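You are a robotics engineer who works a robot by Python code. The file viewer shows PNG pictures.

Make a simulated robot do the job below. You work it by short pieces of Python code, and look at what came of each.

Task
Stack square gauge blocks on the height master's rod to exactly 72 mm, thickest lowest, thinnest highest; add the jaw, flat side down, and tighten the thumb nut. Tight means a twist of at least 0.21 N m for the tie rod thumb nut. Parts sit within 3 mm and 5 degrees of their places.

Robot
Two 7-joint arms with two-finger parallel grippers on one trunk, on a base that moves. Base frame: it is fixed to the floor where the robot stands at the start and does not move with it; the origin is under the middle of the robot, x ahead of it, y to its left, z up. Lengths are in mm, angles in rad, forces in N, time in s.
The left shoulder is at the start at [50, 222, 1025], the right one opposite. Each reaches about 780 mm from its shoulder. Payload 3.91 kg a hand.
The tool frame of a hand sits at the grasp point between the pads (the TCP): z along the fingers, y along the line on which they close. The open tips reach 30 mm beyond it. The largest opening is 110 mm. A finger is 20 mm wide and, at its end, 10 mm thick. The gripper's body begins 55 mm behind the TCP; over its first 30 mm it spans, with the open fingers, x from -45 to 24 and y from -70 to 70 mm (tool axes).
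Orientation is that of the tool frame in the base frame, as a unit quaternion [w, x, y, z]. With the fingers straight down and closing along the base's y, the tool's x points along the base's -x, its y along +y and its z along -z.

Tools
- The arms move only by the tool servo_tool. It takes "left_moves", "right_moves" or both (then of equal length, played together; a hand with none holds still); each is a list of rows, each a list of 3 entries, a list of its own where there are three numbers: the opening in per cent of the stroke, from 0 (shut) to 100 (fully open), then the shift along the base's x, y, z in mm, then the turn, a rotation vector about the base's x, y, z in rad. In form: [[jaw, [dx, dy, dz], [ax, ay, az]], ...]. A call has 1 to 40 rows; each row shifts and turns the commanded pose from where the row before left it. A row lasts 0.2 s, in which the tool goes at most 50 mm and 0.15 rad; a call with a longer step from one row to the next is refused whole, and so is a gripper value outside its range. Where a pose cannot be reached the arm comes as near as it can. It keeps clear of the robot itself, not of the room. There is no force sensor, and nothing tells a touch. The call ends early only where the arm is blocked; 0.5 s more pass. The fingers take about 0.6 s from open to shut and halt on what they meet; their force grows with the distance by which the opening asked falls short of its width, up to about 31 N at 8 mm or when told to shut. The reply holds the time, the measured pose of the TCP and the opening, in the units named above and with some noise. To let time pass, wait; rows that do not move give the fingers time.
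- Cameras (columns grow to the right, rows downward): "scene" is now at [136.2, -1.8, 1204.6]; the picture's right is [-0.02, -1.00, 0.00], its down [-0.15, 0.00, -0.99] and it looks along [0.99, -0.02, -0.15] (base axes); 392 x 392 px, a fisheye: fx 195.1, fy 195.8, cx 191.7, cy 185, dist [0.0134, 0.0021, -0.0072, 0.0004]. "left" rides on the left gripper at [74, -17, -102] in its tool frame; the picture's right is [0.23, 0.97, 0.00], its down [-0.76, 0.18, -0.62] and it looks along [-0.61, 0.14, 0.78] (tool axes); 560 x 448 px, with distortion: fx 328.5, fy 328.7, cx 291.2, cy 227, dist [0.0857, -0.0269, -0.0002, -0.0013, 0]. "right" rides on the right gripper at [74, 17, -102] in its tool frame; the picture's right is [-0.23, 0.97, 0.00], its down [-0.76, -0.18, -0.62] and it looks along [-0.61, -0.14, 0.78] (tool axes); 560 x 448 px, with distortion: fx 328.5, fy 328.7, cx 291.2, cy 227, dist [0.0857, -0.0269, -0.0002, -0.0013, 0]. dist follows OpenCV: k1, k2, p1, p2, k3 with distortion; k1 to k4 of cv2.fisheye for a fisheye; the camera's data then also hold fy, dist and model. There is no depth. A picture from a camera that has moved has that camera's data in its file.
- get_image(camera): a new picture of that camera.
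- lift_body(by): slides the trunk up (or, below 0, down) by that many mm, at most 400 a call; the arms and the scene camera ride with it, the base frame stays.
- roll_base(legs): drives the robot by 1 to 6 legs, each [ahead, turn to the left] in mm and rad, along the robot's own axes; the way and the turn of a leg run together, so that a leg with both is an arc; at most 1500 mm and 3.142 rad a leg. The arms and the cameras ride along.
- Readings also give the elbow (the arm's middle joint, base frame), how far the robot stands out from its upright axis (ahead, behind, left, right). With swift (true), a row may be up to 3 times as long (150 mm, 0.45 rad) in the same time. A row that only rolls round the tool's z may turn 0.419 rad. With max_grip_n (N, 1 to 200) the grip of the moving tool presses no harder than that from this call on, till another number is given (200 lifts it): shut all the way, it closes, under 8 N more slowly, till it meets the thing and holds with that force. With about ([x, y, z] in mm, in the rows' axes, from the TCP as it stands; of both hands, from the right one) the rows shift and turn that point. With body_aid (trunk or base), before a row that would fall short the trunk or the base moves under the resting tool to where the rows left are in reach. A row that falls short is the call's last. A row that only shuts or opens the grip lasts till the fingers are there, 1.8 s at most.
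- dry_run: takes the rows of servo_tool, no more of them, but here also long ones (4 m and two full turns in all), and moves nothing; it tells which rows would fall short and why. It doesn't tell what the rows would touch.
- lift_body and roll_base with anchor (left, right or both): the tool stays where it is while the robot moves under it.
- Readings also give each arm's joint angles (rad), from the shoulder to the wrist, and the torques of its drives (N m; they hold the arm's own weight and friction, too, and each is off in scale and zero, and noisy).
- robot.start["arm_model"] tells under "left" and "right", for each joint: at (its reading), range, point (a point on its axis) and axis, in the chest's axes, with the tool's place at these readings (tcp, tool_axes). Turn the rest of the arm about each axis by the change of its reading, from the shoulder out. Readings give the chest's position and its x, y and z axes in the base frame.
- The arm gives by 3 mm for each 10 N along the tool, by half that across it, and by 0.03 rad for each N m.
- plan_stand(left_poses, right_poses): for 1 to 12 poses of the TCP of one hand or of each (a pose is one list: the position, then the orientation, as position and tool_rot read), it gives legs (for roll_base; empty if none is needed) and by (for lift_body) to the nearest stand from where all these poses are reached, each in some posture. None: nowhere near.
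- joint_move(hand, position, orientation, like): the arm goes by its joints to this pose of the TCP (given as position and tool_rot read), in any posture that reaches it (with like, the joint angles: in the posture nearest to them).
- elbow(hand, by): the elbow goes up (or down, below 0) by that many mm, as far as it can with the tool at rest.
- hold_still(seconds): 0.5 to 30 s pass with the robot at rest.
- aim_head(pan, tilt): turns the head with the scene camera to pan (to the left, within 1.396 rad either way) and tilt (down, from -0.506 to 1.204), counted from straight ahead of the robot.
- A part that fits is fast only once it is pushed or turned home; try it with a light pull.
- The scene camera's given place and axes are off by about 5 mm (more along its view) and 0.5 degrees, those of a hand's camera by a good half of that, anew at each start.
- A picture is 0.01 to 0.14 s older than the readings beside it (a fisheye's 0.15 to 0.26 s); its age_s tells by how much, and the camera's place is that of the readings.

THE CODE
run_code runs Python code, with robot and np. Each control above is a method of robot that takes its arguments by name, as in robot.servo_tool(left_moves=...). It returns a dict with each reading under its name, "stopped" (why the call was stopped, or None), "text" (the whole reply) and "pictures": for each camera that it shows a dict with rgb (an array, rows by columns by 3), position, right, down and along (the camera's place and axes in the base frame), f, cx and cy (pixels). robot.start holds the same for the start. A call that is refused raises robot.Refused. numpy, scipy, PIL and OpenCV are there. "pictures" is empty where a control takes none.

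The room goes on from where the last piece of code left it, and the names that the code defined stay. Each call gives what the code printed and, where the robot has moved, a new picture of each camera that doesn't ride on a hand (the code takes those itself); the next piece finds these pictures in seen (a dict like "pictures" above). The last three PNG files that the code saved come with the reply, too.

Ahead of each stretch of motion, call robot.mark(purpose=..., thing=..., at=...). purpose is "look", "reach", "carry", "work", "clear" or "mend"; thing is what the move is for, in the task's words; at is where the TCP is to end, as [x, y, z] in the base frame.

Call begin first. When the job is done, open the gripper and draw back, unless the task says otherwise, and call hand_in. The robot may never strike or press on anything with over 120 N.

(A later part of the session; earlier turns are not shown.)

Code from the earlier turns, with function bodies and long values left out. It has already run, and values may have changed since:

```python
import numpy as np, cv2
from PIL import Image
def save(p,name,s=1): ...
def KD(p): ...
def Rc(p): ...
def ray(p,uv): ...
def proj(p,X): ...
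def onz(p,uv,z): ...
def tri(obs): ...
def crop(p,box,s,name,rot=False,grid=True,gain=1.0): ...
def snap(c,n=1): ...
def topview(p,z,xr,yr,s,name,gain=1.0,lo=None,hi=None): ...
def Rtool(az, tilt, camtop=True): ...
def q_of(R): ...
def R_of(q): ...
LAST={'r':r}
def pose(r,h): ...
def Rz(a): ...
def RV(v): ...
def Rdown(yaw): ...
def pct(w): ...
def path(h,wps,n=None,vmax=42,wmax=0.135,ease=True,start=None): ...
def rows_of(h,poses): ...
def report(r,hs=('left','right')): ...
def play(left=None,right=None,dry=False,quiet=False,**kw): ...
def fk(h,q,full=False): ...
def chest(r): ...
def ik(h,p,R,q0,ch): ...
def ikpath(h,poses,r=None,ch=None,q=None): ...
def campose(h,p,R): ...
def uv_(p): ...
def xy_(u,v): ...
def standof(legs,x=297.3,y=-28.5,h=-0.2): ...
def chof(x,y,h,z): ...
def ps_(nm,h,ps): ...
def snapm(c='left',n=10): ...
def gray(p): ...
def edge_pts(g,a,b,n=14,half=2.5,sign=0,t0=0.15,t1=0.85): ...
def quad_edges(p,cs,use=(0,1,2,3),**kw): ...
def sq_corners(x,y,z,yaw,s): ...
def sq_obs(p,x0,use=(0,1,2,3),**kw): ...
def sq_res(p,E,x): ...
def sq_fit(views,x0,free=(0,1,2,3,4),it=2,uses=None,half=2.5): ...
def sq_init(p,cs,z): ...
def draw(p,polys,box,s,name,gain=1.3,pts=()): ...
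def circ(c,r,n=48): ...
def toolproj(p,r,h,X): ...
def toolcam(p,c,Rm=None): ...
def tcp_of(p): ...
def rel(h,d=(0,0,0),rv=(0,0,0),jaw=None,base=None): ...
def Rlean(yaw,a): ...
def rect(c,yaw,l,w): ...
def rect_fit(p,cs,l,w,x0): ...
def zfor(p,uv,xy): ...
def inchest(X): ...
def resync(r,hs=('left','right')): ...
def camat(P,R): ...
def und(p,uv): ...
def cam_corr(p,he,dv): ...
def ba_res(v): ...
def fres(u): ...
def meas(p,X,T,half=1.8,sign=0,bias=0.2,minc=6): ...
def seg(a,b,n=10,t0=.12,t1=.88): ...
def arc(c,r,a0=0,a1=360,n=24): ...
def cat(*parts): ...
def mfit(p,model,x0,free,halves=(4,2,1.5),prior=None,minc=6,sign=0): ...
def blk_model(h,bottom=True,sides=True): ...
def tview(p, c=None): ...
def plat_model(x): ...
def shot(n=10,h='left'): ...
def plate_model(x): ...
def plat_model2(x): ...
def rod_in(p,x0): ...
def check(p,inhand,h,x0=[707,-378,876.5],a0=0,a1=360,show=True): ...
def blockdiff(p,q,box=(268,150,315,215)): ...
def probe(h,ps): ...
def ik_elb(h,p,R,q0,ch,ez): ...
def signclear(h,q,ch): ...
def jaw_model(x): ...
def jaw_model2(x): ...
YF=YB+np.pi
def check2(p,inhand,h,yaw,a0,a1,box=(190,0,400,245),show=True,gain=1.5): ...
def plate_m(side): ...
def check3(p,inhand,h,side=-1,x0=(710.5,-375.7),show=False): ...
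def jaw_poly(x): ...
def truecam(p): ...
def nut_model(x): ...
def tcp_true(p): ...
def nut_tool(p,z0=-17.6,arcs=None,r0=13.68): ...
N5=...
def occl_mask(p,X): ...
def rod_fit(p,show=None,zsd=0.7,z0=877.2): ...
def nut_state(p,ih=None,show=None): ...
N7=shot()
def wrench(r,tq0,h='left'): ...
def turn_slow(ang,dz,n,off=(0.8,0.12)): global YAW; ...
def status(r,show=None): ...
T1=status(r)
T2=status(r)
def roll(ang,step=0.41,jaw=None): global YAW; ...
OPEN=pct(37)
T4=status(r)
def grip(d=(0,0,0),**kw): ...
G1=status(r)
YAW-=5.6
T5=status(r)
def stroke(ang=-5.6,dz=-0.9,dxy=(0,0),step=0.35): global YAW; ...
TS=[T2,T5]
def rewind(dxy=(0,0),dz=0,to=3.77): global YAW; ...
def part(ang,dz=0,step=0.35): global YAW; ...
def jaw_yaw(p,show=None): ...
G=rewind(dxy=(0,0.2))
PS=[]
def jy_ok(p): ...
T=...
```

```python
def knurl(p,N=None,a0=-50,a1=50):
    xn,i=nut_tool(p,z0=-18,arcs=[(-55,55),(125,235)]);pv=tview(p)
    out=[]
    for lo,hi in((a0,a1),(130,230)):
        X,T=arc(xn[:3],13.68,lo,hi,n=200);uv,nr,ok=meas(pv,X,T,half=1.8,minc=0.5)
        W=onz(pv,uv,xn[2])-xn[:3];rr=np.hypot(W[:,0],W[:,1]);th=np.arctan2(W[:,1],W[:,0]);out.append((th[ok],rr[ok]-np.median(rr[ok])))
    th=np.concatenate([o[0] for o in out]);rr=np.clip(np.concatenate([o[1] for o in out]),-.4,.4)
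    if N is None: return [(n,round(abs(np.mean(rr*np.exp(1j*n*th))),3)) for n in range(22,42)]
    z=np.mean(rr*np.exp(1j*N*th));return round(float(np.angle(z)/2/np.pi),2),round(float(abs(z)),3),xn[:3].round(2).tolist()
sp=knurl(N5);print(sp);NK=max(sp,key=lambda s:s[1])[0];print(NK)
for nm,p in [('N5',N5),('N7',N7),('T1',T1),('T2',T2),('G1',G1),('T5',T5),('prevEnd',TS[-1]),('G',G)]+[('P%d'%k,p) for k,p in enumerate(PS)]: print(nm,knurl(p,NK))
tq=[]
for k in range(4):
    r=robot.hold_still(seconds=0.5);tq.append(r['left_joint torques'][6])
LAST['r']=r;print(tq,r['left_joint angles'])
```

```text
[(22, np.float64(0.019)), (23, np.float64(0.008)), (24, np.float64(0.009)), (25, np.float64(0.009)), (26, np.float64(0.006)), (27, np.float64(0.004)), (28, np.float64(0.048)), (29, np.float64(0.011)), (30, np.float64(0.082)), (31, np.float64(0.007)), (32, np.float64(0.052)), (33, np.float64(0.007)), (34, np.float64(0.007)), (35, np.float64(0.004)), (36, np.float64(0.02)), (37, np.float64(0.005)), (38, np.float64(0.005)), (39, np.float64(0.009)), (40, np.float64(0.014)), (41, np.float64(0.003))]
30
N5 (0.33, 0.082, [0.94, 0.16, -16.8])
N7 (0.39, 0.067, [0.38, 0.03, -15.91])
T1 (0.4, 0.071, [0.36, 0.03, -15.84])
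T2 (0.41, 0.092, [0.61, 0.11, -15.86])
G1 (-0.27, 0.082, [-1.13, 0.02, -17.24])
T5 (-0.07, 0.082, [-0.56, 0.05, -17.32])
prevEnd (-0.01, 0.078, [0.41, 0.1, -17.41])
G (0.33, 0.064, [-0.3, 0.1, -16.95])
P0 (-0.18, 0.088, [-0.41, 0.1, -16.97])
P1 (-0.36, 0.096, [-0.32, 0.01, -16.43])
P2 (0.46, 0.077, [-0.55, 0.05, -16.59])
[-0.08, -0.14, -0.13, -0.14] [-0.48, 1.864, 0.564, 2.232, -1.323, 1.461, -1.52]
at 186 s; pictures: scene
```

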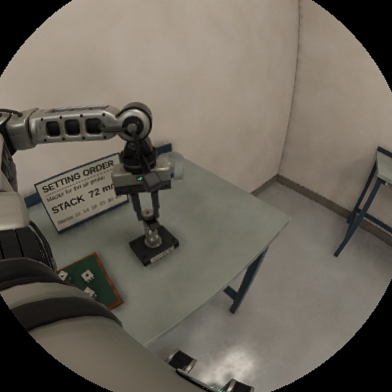

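```python
r=play(left=[rel('left',jaw=0)]*2,quiet=True,max_grip_n=200);H0=status(r)
H1=part(-0.4,0,0.2)
print(knurl(H0,30),knurl(H1,30),jy_ok(H0),jy_ok(H1))
x,bot=nut_state(H1,ih=np.array([0,0.1,-18]),show='a.png')
print(H0['r']['left_joint angles'],H1['r']['left_joint angles'],H1['r']['left_joint torques'])
```

```text
yaw -0.6 pos [708.8, -376.8, 989.1] cmd [ 708.8 -378.1  991.9] F [ 0.4 -0.5  0.4] q7 -1.52 tq7 -0.12 roterr [0.001 0.002 0.01 ] w 26.7 None
yaw -1.0 pos [708.6, -376.9, 989.1] cmd [ 708.8 -378.1  991.9] F [ 0.1 -0.4 -1.9] q7 -1.911 tq7 -0.42 roterr [0.002 0.004 0.017] w 26.7 None
(0.47, 0.078, [-0.62, 0.03, -16.43]) (-0.4, 0.092, [-0.45, 0.05, -16.58]) (-119521.8, 29) (-1.7, 20)
rod [ 709.32 -377.39  878.28   -0.11] 0.048 48 [0.07  0.025 0.131] need [-0.33  0.52] nut bottom above platen 80.45 tilt [-0.002   0.0032]
[-0.48, 1.864, 0.564, 2.232, -1.323, 1.461, -1.52] [-0.49, 1.866, 0.572, 2.231, -1.323, 1.463, -1.911] [7.07, 6.23, 4.99, -0.93, -0.21, 0.14, -0.42]
at 187 s; pictures: scene, a.png
```

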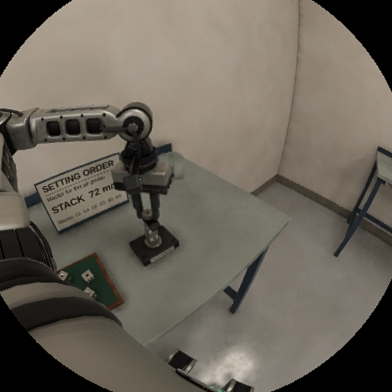

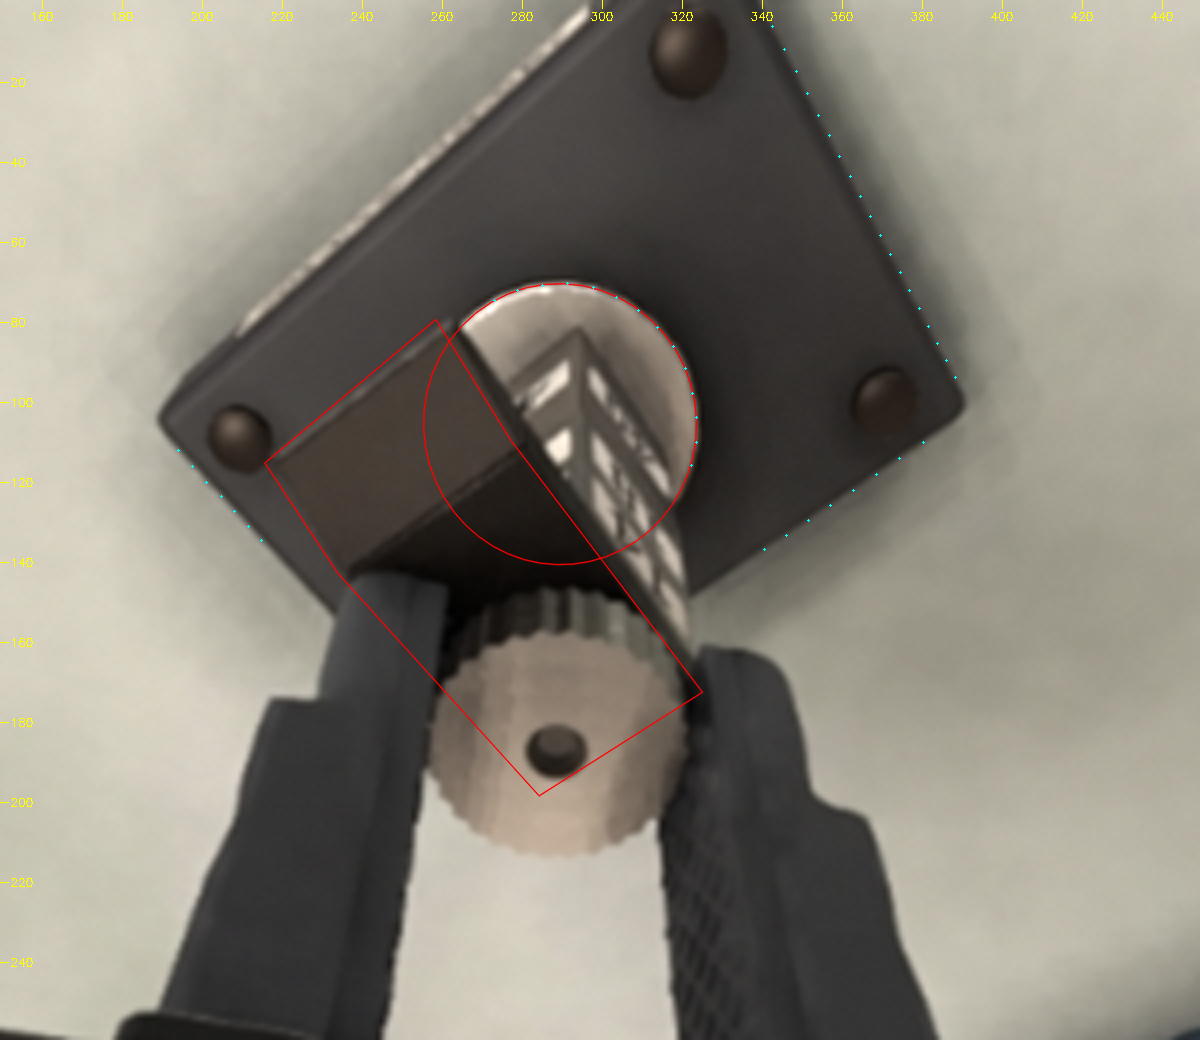

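```python
H2=part(-0.35,0,0.18)
k1,k2=knurl(H1,30),knurl(H2,30);print(k1,k2,'phase step',round((k2[0]-k1[0])%1,2),'full slip would give',round(0.35*30/2/np.pi%1,2),jy_ok(H2))
x,bot=nut_state(H2,ih=np.array([0,0.1,-18]),show='a.png')
print(H2['r']['left_joint angles'],H2['r']['left_joint torques'])
```

```text
yaw -1.35 pos [708.5, -377.1, 989.0] cmd [ 708.8 -378.1  991.9] F [ 0.5 -0.6 -0.8] q7 -2.258 tq7 -0.37 roterr [0.004 0.002 0.015] w 26.8 None
(-0.4, 0.092, [-0.45, 0.05, -16.58]) (-0.24, 0.08, [-0.82, 0.01, -16.28]) phase step 0.16 full slip would give 0.67 (-137851562.6, 29)
rod [ 709.96 -377.04  878.82   -0.11] 0.09 29 [0.077 0.085 0.385] need [-0.1   0.57] nut bottom above platen 80.66 tilt [-0.0007  0.0028]
[-0.525, 1.852, 0.618, 2.229, -1.332, 1.482, -2.258] [5.89, 6.19, 5.02, -1.17, -0.07, 0.12, -0.37]
at 188 s; pictures: scene, a.png
```

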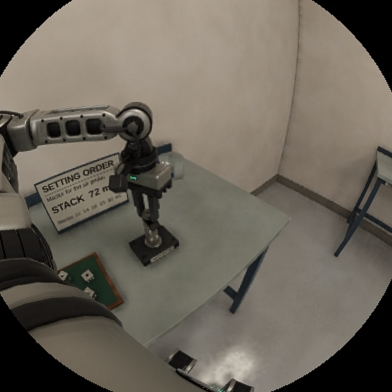

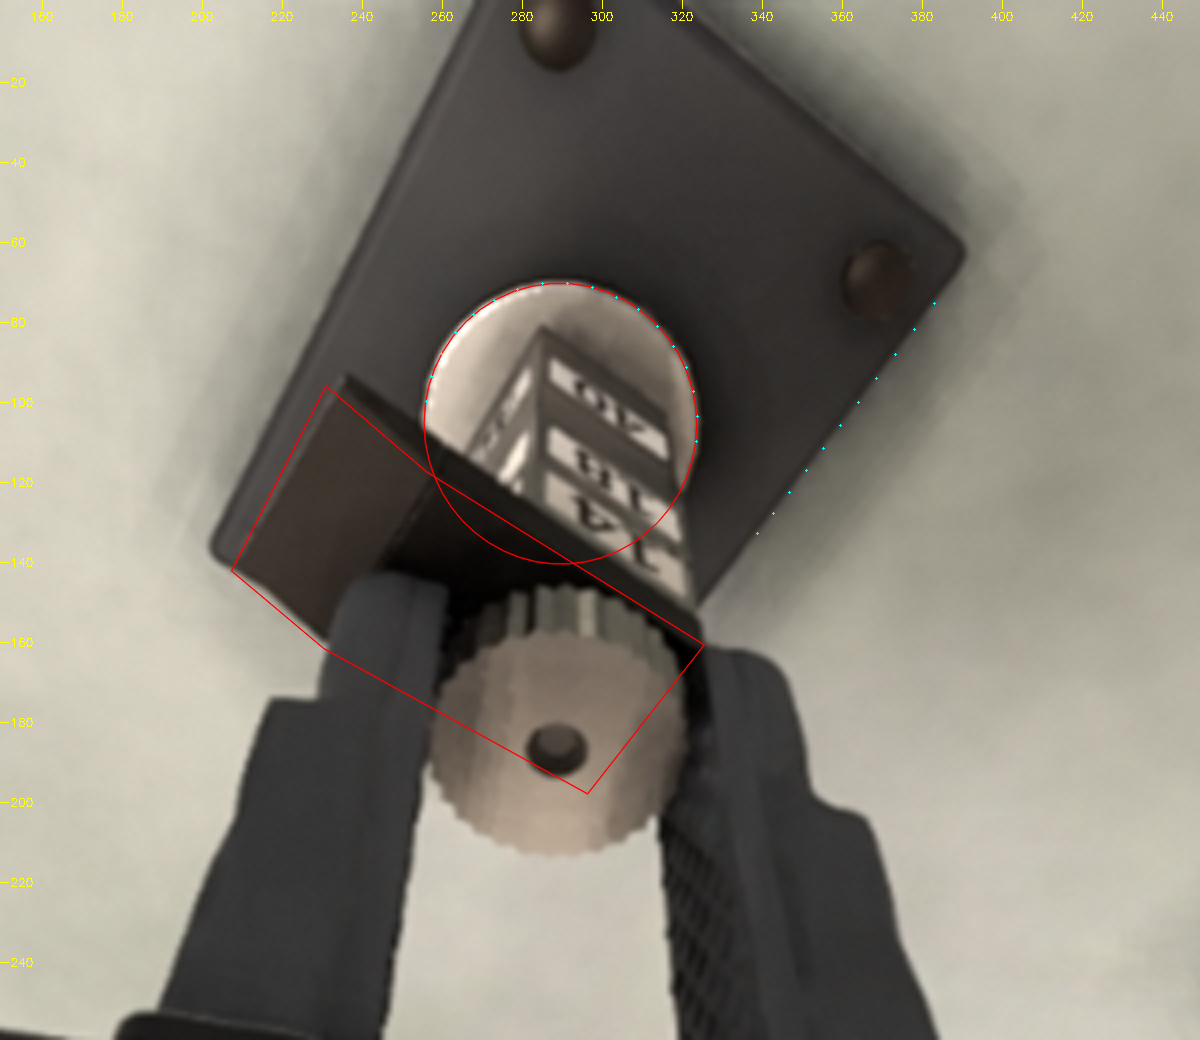

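```python
H3=part(-0.17,0,0.18)
k3=knurl(H3,30);print(k3,'phase step',round((k3[0]-k2[0])%1,2),'full slip would give',round(0.17*30/2/np.pi,2),jy_ok(H3))
x,bot=nut_state(H3,ih=np.array([0,0.1,-18]),show='a.png')
print(H3['r']['left_joint angles'],H3['r']['left_joint torques'])
Image.fromarray(np.hstack([draw(p,[],(274,172,304,202),8,None,gain=2.2) for p in [TS[-2],TS[-1],PS[-1],H2,H3]])).save('b.png')
```

```text
yaw -1.52 pos [708.4, -376.6, 989.0] cmd [ 708.8 -378.1  991.9] F [-2.3 -1.6 -0.1] q7 -2.428 tq7 -0.42 roterr [-0.     0.003  0.016] w 26.8 None
(-0.04, 0.096, [0.15, 0.12, -16.95]) phase step 0.2 full slip would give 0.81 (-2.6, 30)
rod [ 708.59 -377.63  877.68   -0.11] 0.133 45 [0.049 0.061 0.18 ] need [-0.11  0.13] nut bottom above platen 79.98 tilt [-0.0025 -0.0002]
[-0.524, 1.845, 0.618, 2.232, -1.335, 1.485, -2.428] [5.48, 6.09, 4.58, -1.57, -0.38, 0.59, -0.42]
at 188 s; pictures: scene, a.png, b.png
```

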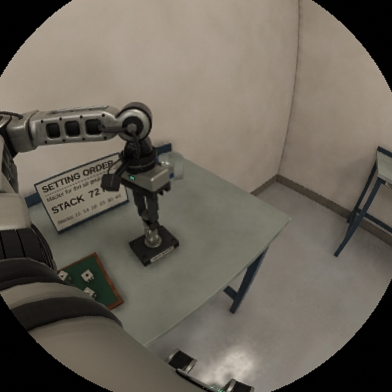

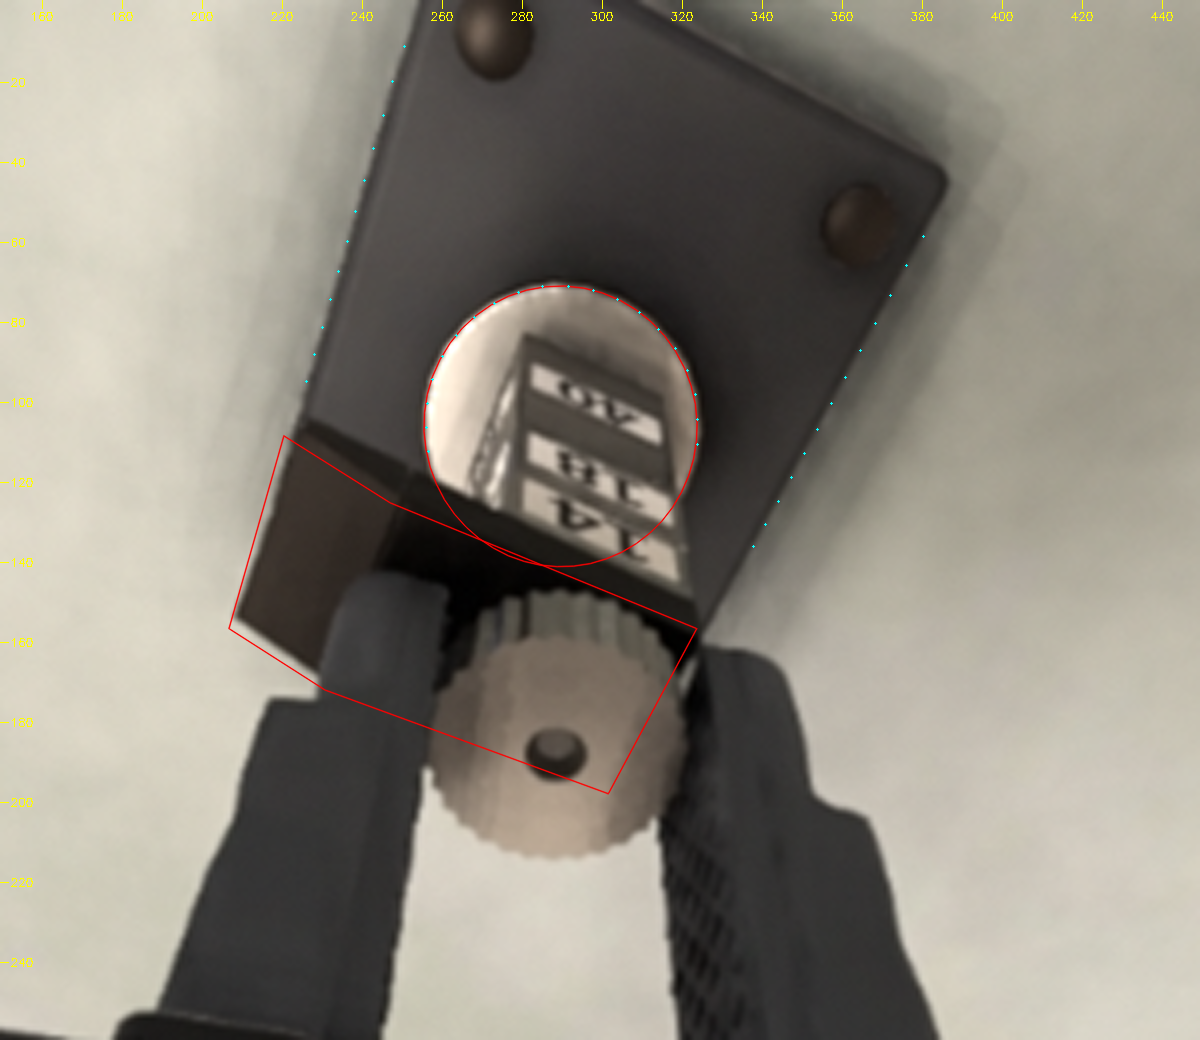

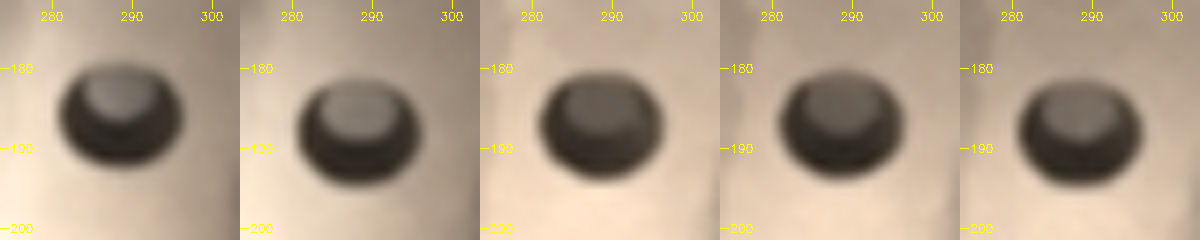

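```python
H4=part(-0.3,0,0.15)
k4=knurl(H4,30);print(k4,'phase step',round((k4[0]-k3[0])%1,2),'full slip would give',round(0.3*30/2/np.pi,2),jy_ok(H4))
x,bot=nut_state(H4,ih=np.array([0,0.1,-18]),show='a.png')
print(H4['r']['left_joint angles'],H4['r']['left_joint torques'])
```

```text
yaw -1.82 pos [708.4, -376.5, 989.0] cmd [ 708.8 -378.1  991.9] F [ 0.7 -0.8 -1.1] q7 -2.73 tq7 -0.33 roterr [-0.001  0.004  0.014] w 27.0 None
(-0.36, 0.096, [-0.5, -0.06, -15.97]) phase step 0.68 full slip would give 1.43 (-2.9, 27)
rod [ 708.49 -378.12  876.35   -0.11] 0.136 52 [0.034 0.059 0.179] need [-0.01 -0.1 ] nut bottom above platen 80.67 tilt [-0.0024  0.001 ]
[-0.529, 1.845, 0.623, 2.232, -1.333, 1.485, -2.73] [5.61, 6.51, 5.34, -0.58, -0.09, 0.13, -0.33]
at 189 s; pictures: scene, a.png
```

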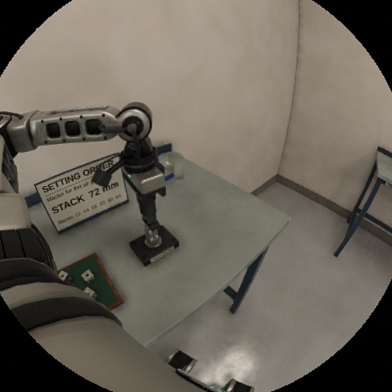

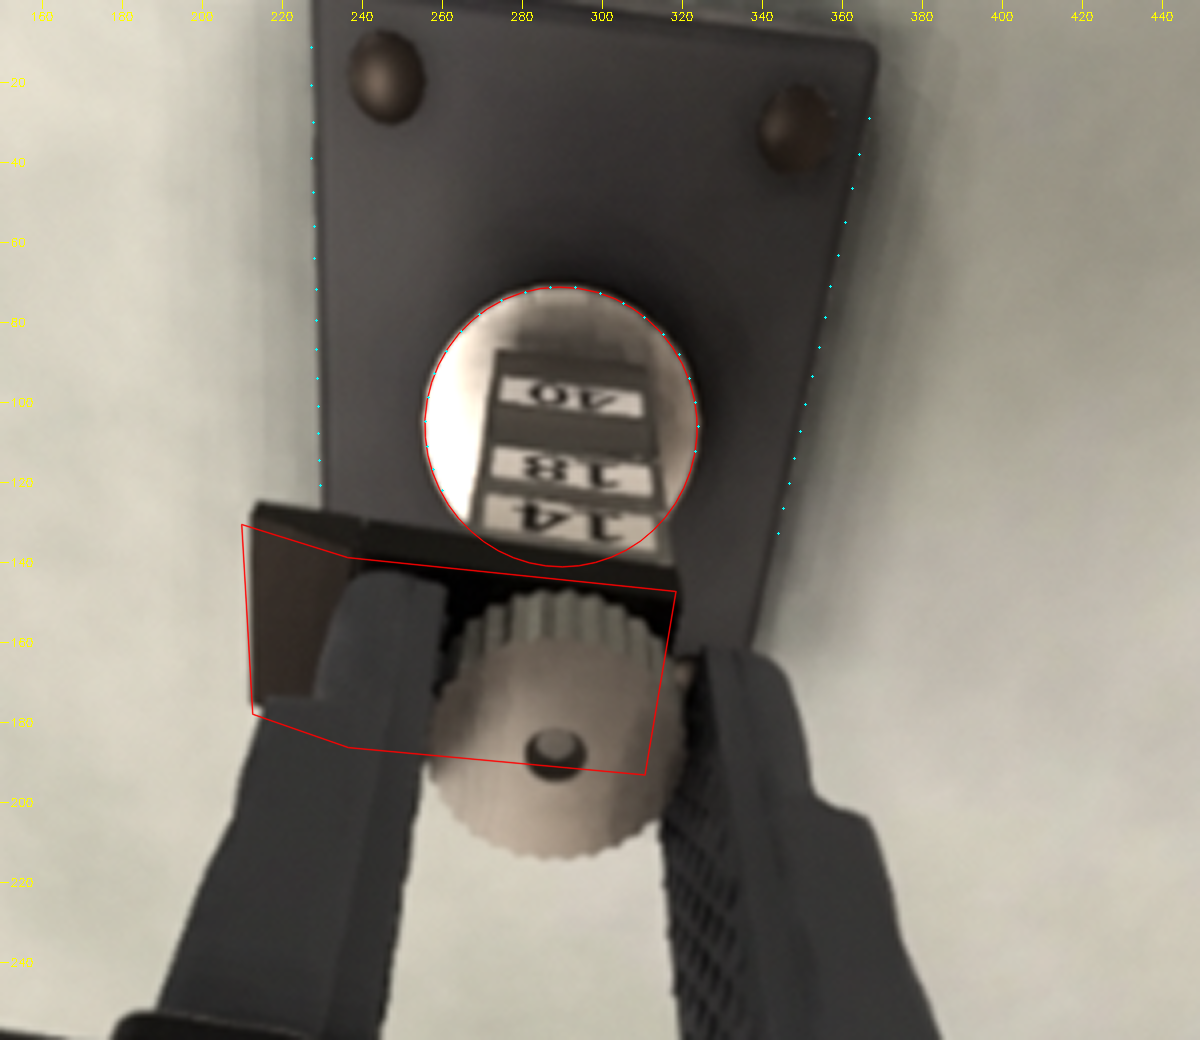

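```python
robot.mark(purpose='clear',thing='thumb nut',at=[700,-385,1100])
o=[rel('left',jaw=pct(36)),rel('left',jaw=pct(52)),rel('left',jaw=pct(66))]
r=play(left=o+path('left',[rel('left',(0,0,42),jaw=pct(80))],n=3,start=o[-1]))
E1=shot();print('jaw',jy_ok(E1))
x,i=rod_fit(E1);pt=truecam(E1)
xn,i=mfit(pt,lambda y:cat(arc(y[:3],13.68,n=64),arc(y[:3],y[3],n=20)),[x[0],x[1],x[2]+95.5,3.3],(0,1,2,3),halves=(5,3,1.5),minc=1.5);print('nut top rel platen',(xn[:3]-x[:3]).round(2))
draw(pt,[],(200,30,380,200),6,'a.png',gain=1.7)
r=play(left=path('left',[rel('left',(-10,-5,72),(0,0,0.15),jaw=100)]))
E2=shot();S9=snap('scene',12)
crop(E2,(100,0,560,240),3,'b.png',gain=1.4)
crop(S9,(20,130,220,330),5.5,'c.png',gain=1.3)
```

```text
left pos [ 707.9 -376.5 1032.9] err [-0.9  1.6 -1. ] roterr [-0.001  0.004  0.011] w 80.1 q [-0.436, 1.871, 0.674, 2.196, -1.222, 1.583, -2.745] elbow [860.3, -133.5, 1213.5]
   tq [5.16, 6.9, 4.81, -2.57, -0.1, -0.01, -0.1]
stopped None t 191.1 chest [350.5, -105.8, 1128.7]
jaw (-2.9, 34)
nut top rel platen [-0.02 -0.25 95.94]
left pos [ 698.3 -382.4 1104.5] err [-0.5  0.7 -1.4] roterr [-0.003  0.003  0.01 ] w 109.7 q [-0.367, 1.984, 0.784, 2.08, -1.044, 1.691, -2.611] elbow [851.9, -140.6, 1249.8]
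   tq [5.84, 6.15, 4.76, -2.58, -0.16, 0.1, -0.09]
stopped None t 192.3 chest [350.5, -104.5, 1130.5]
at 192 s; pictures: scene, a.png, b.png, c.png
```

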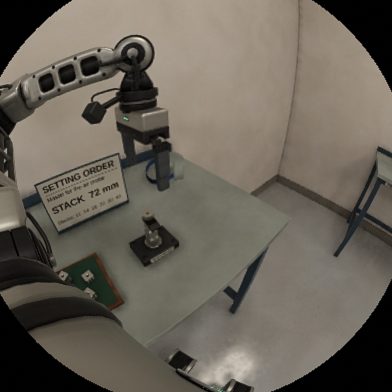

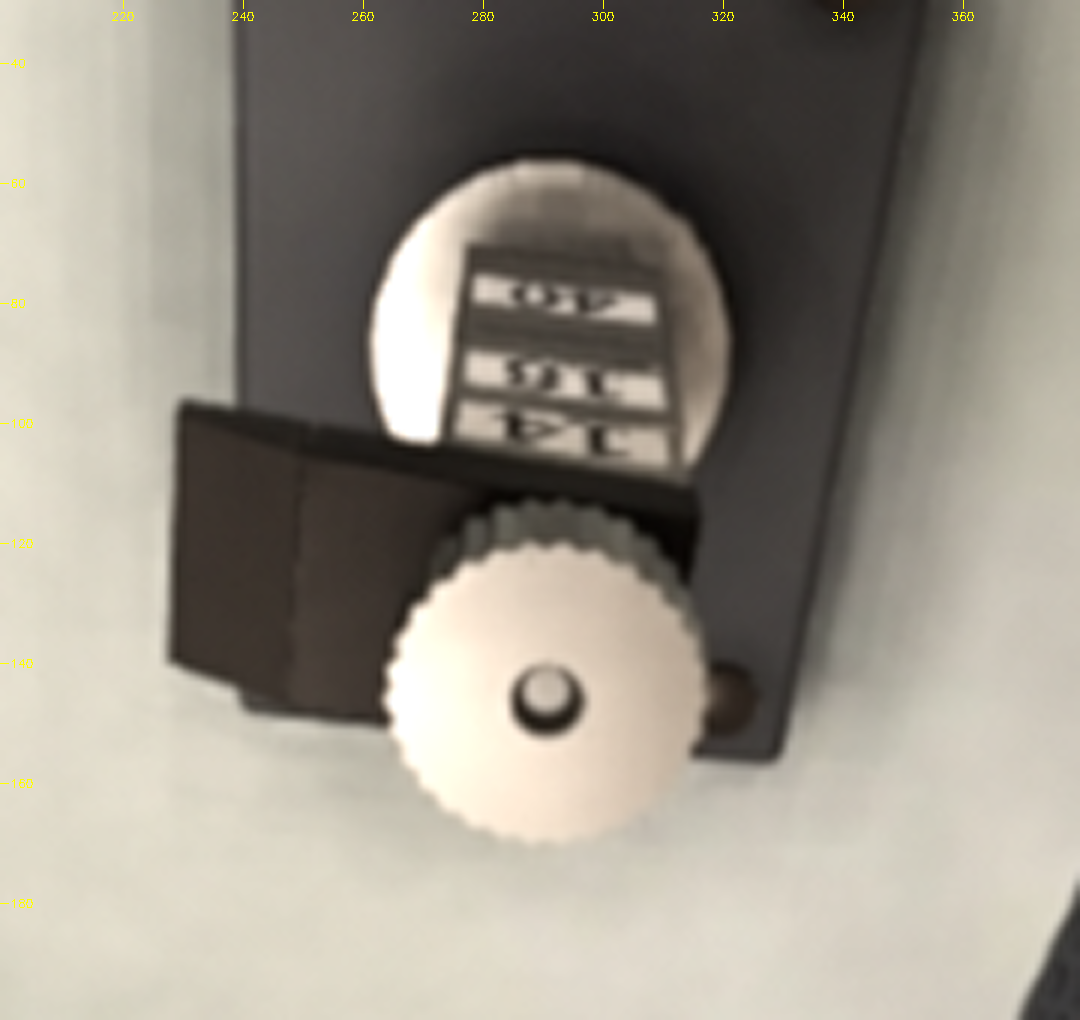

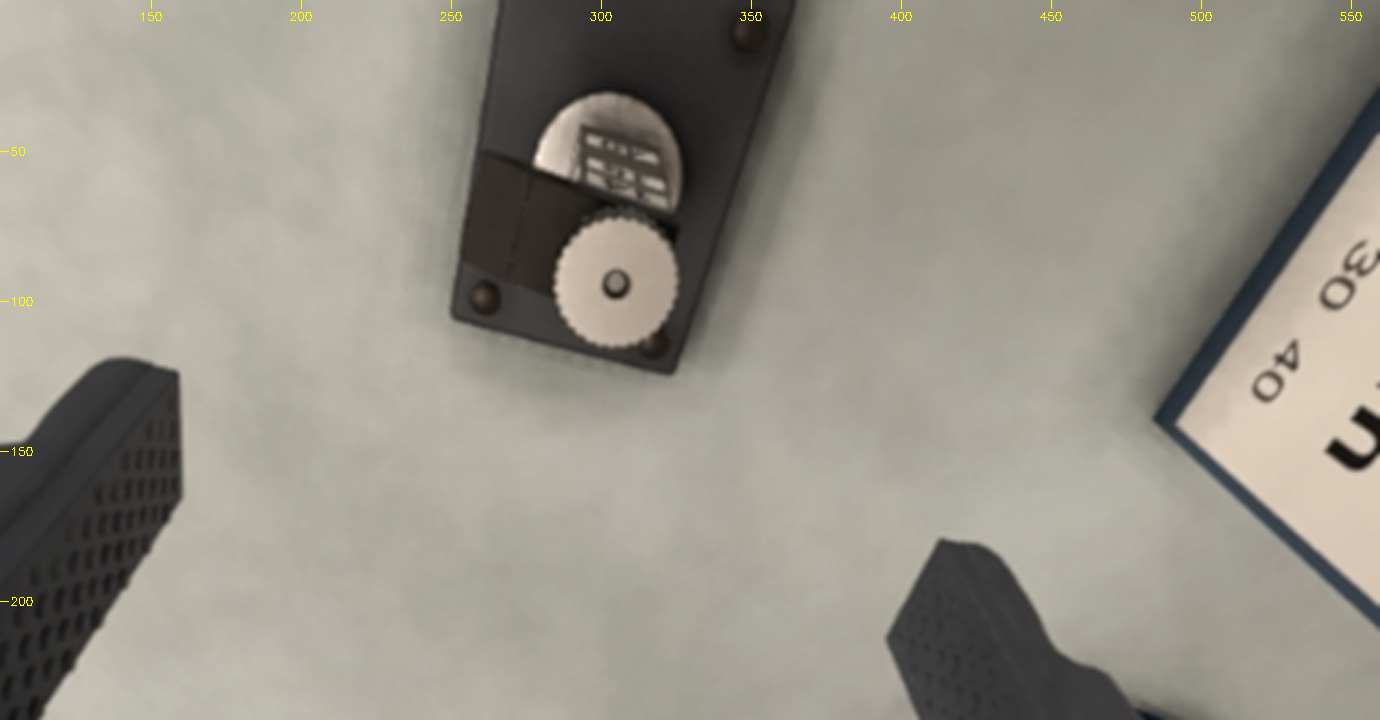

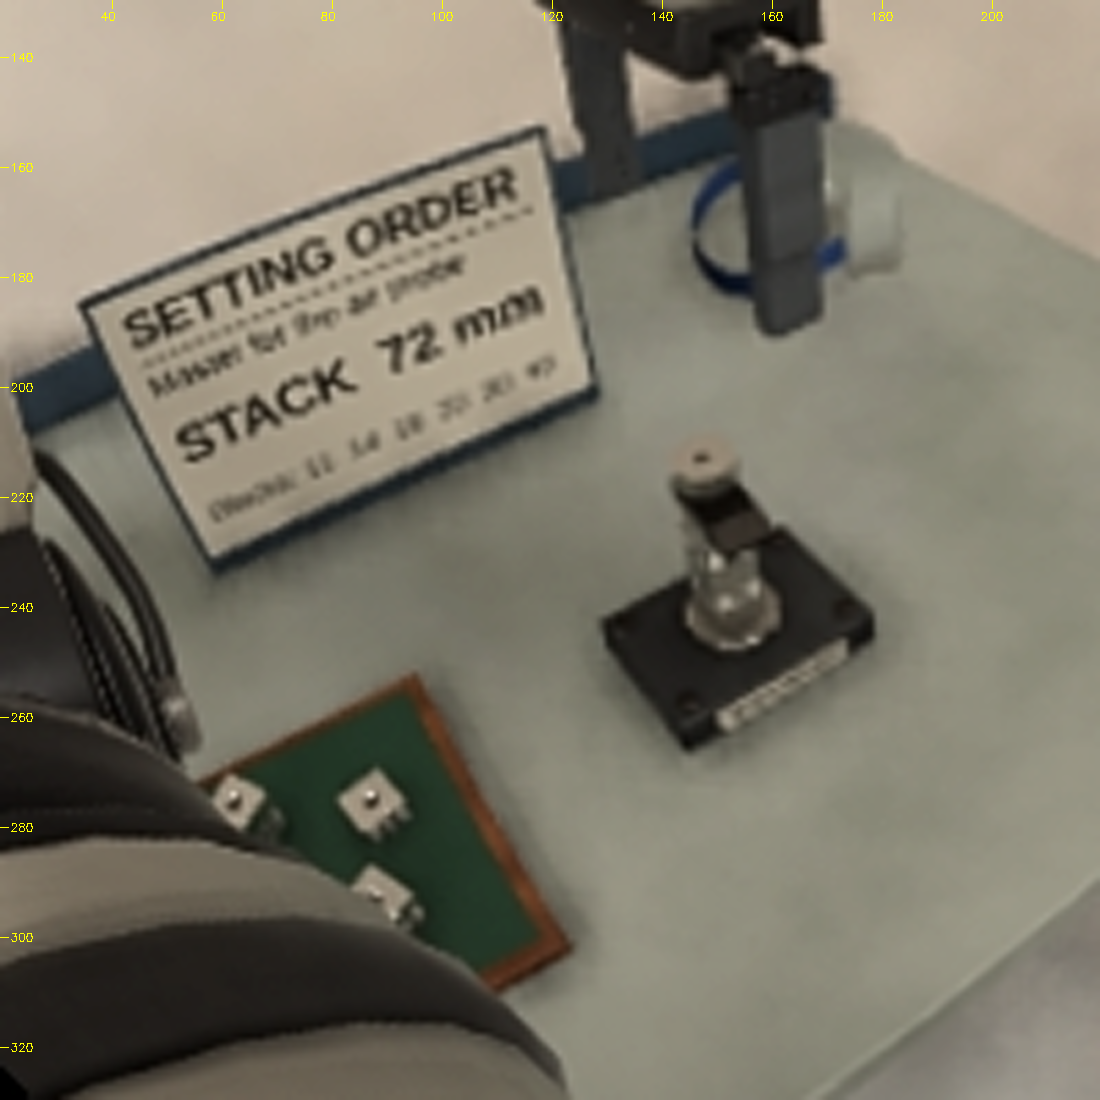

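Request:
hand_in()

```text
Handed in.
```

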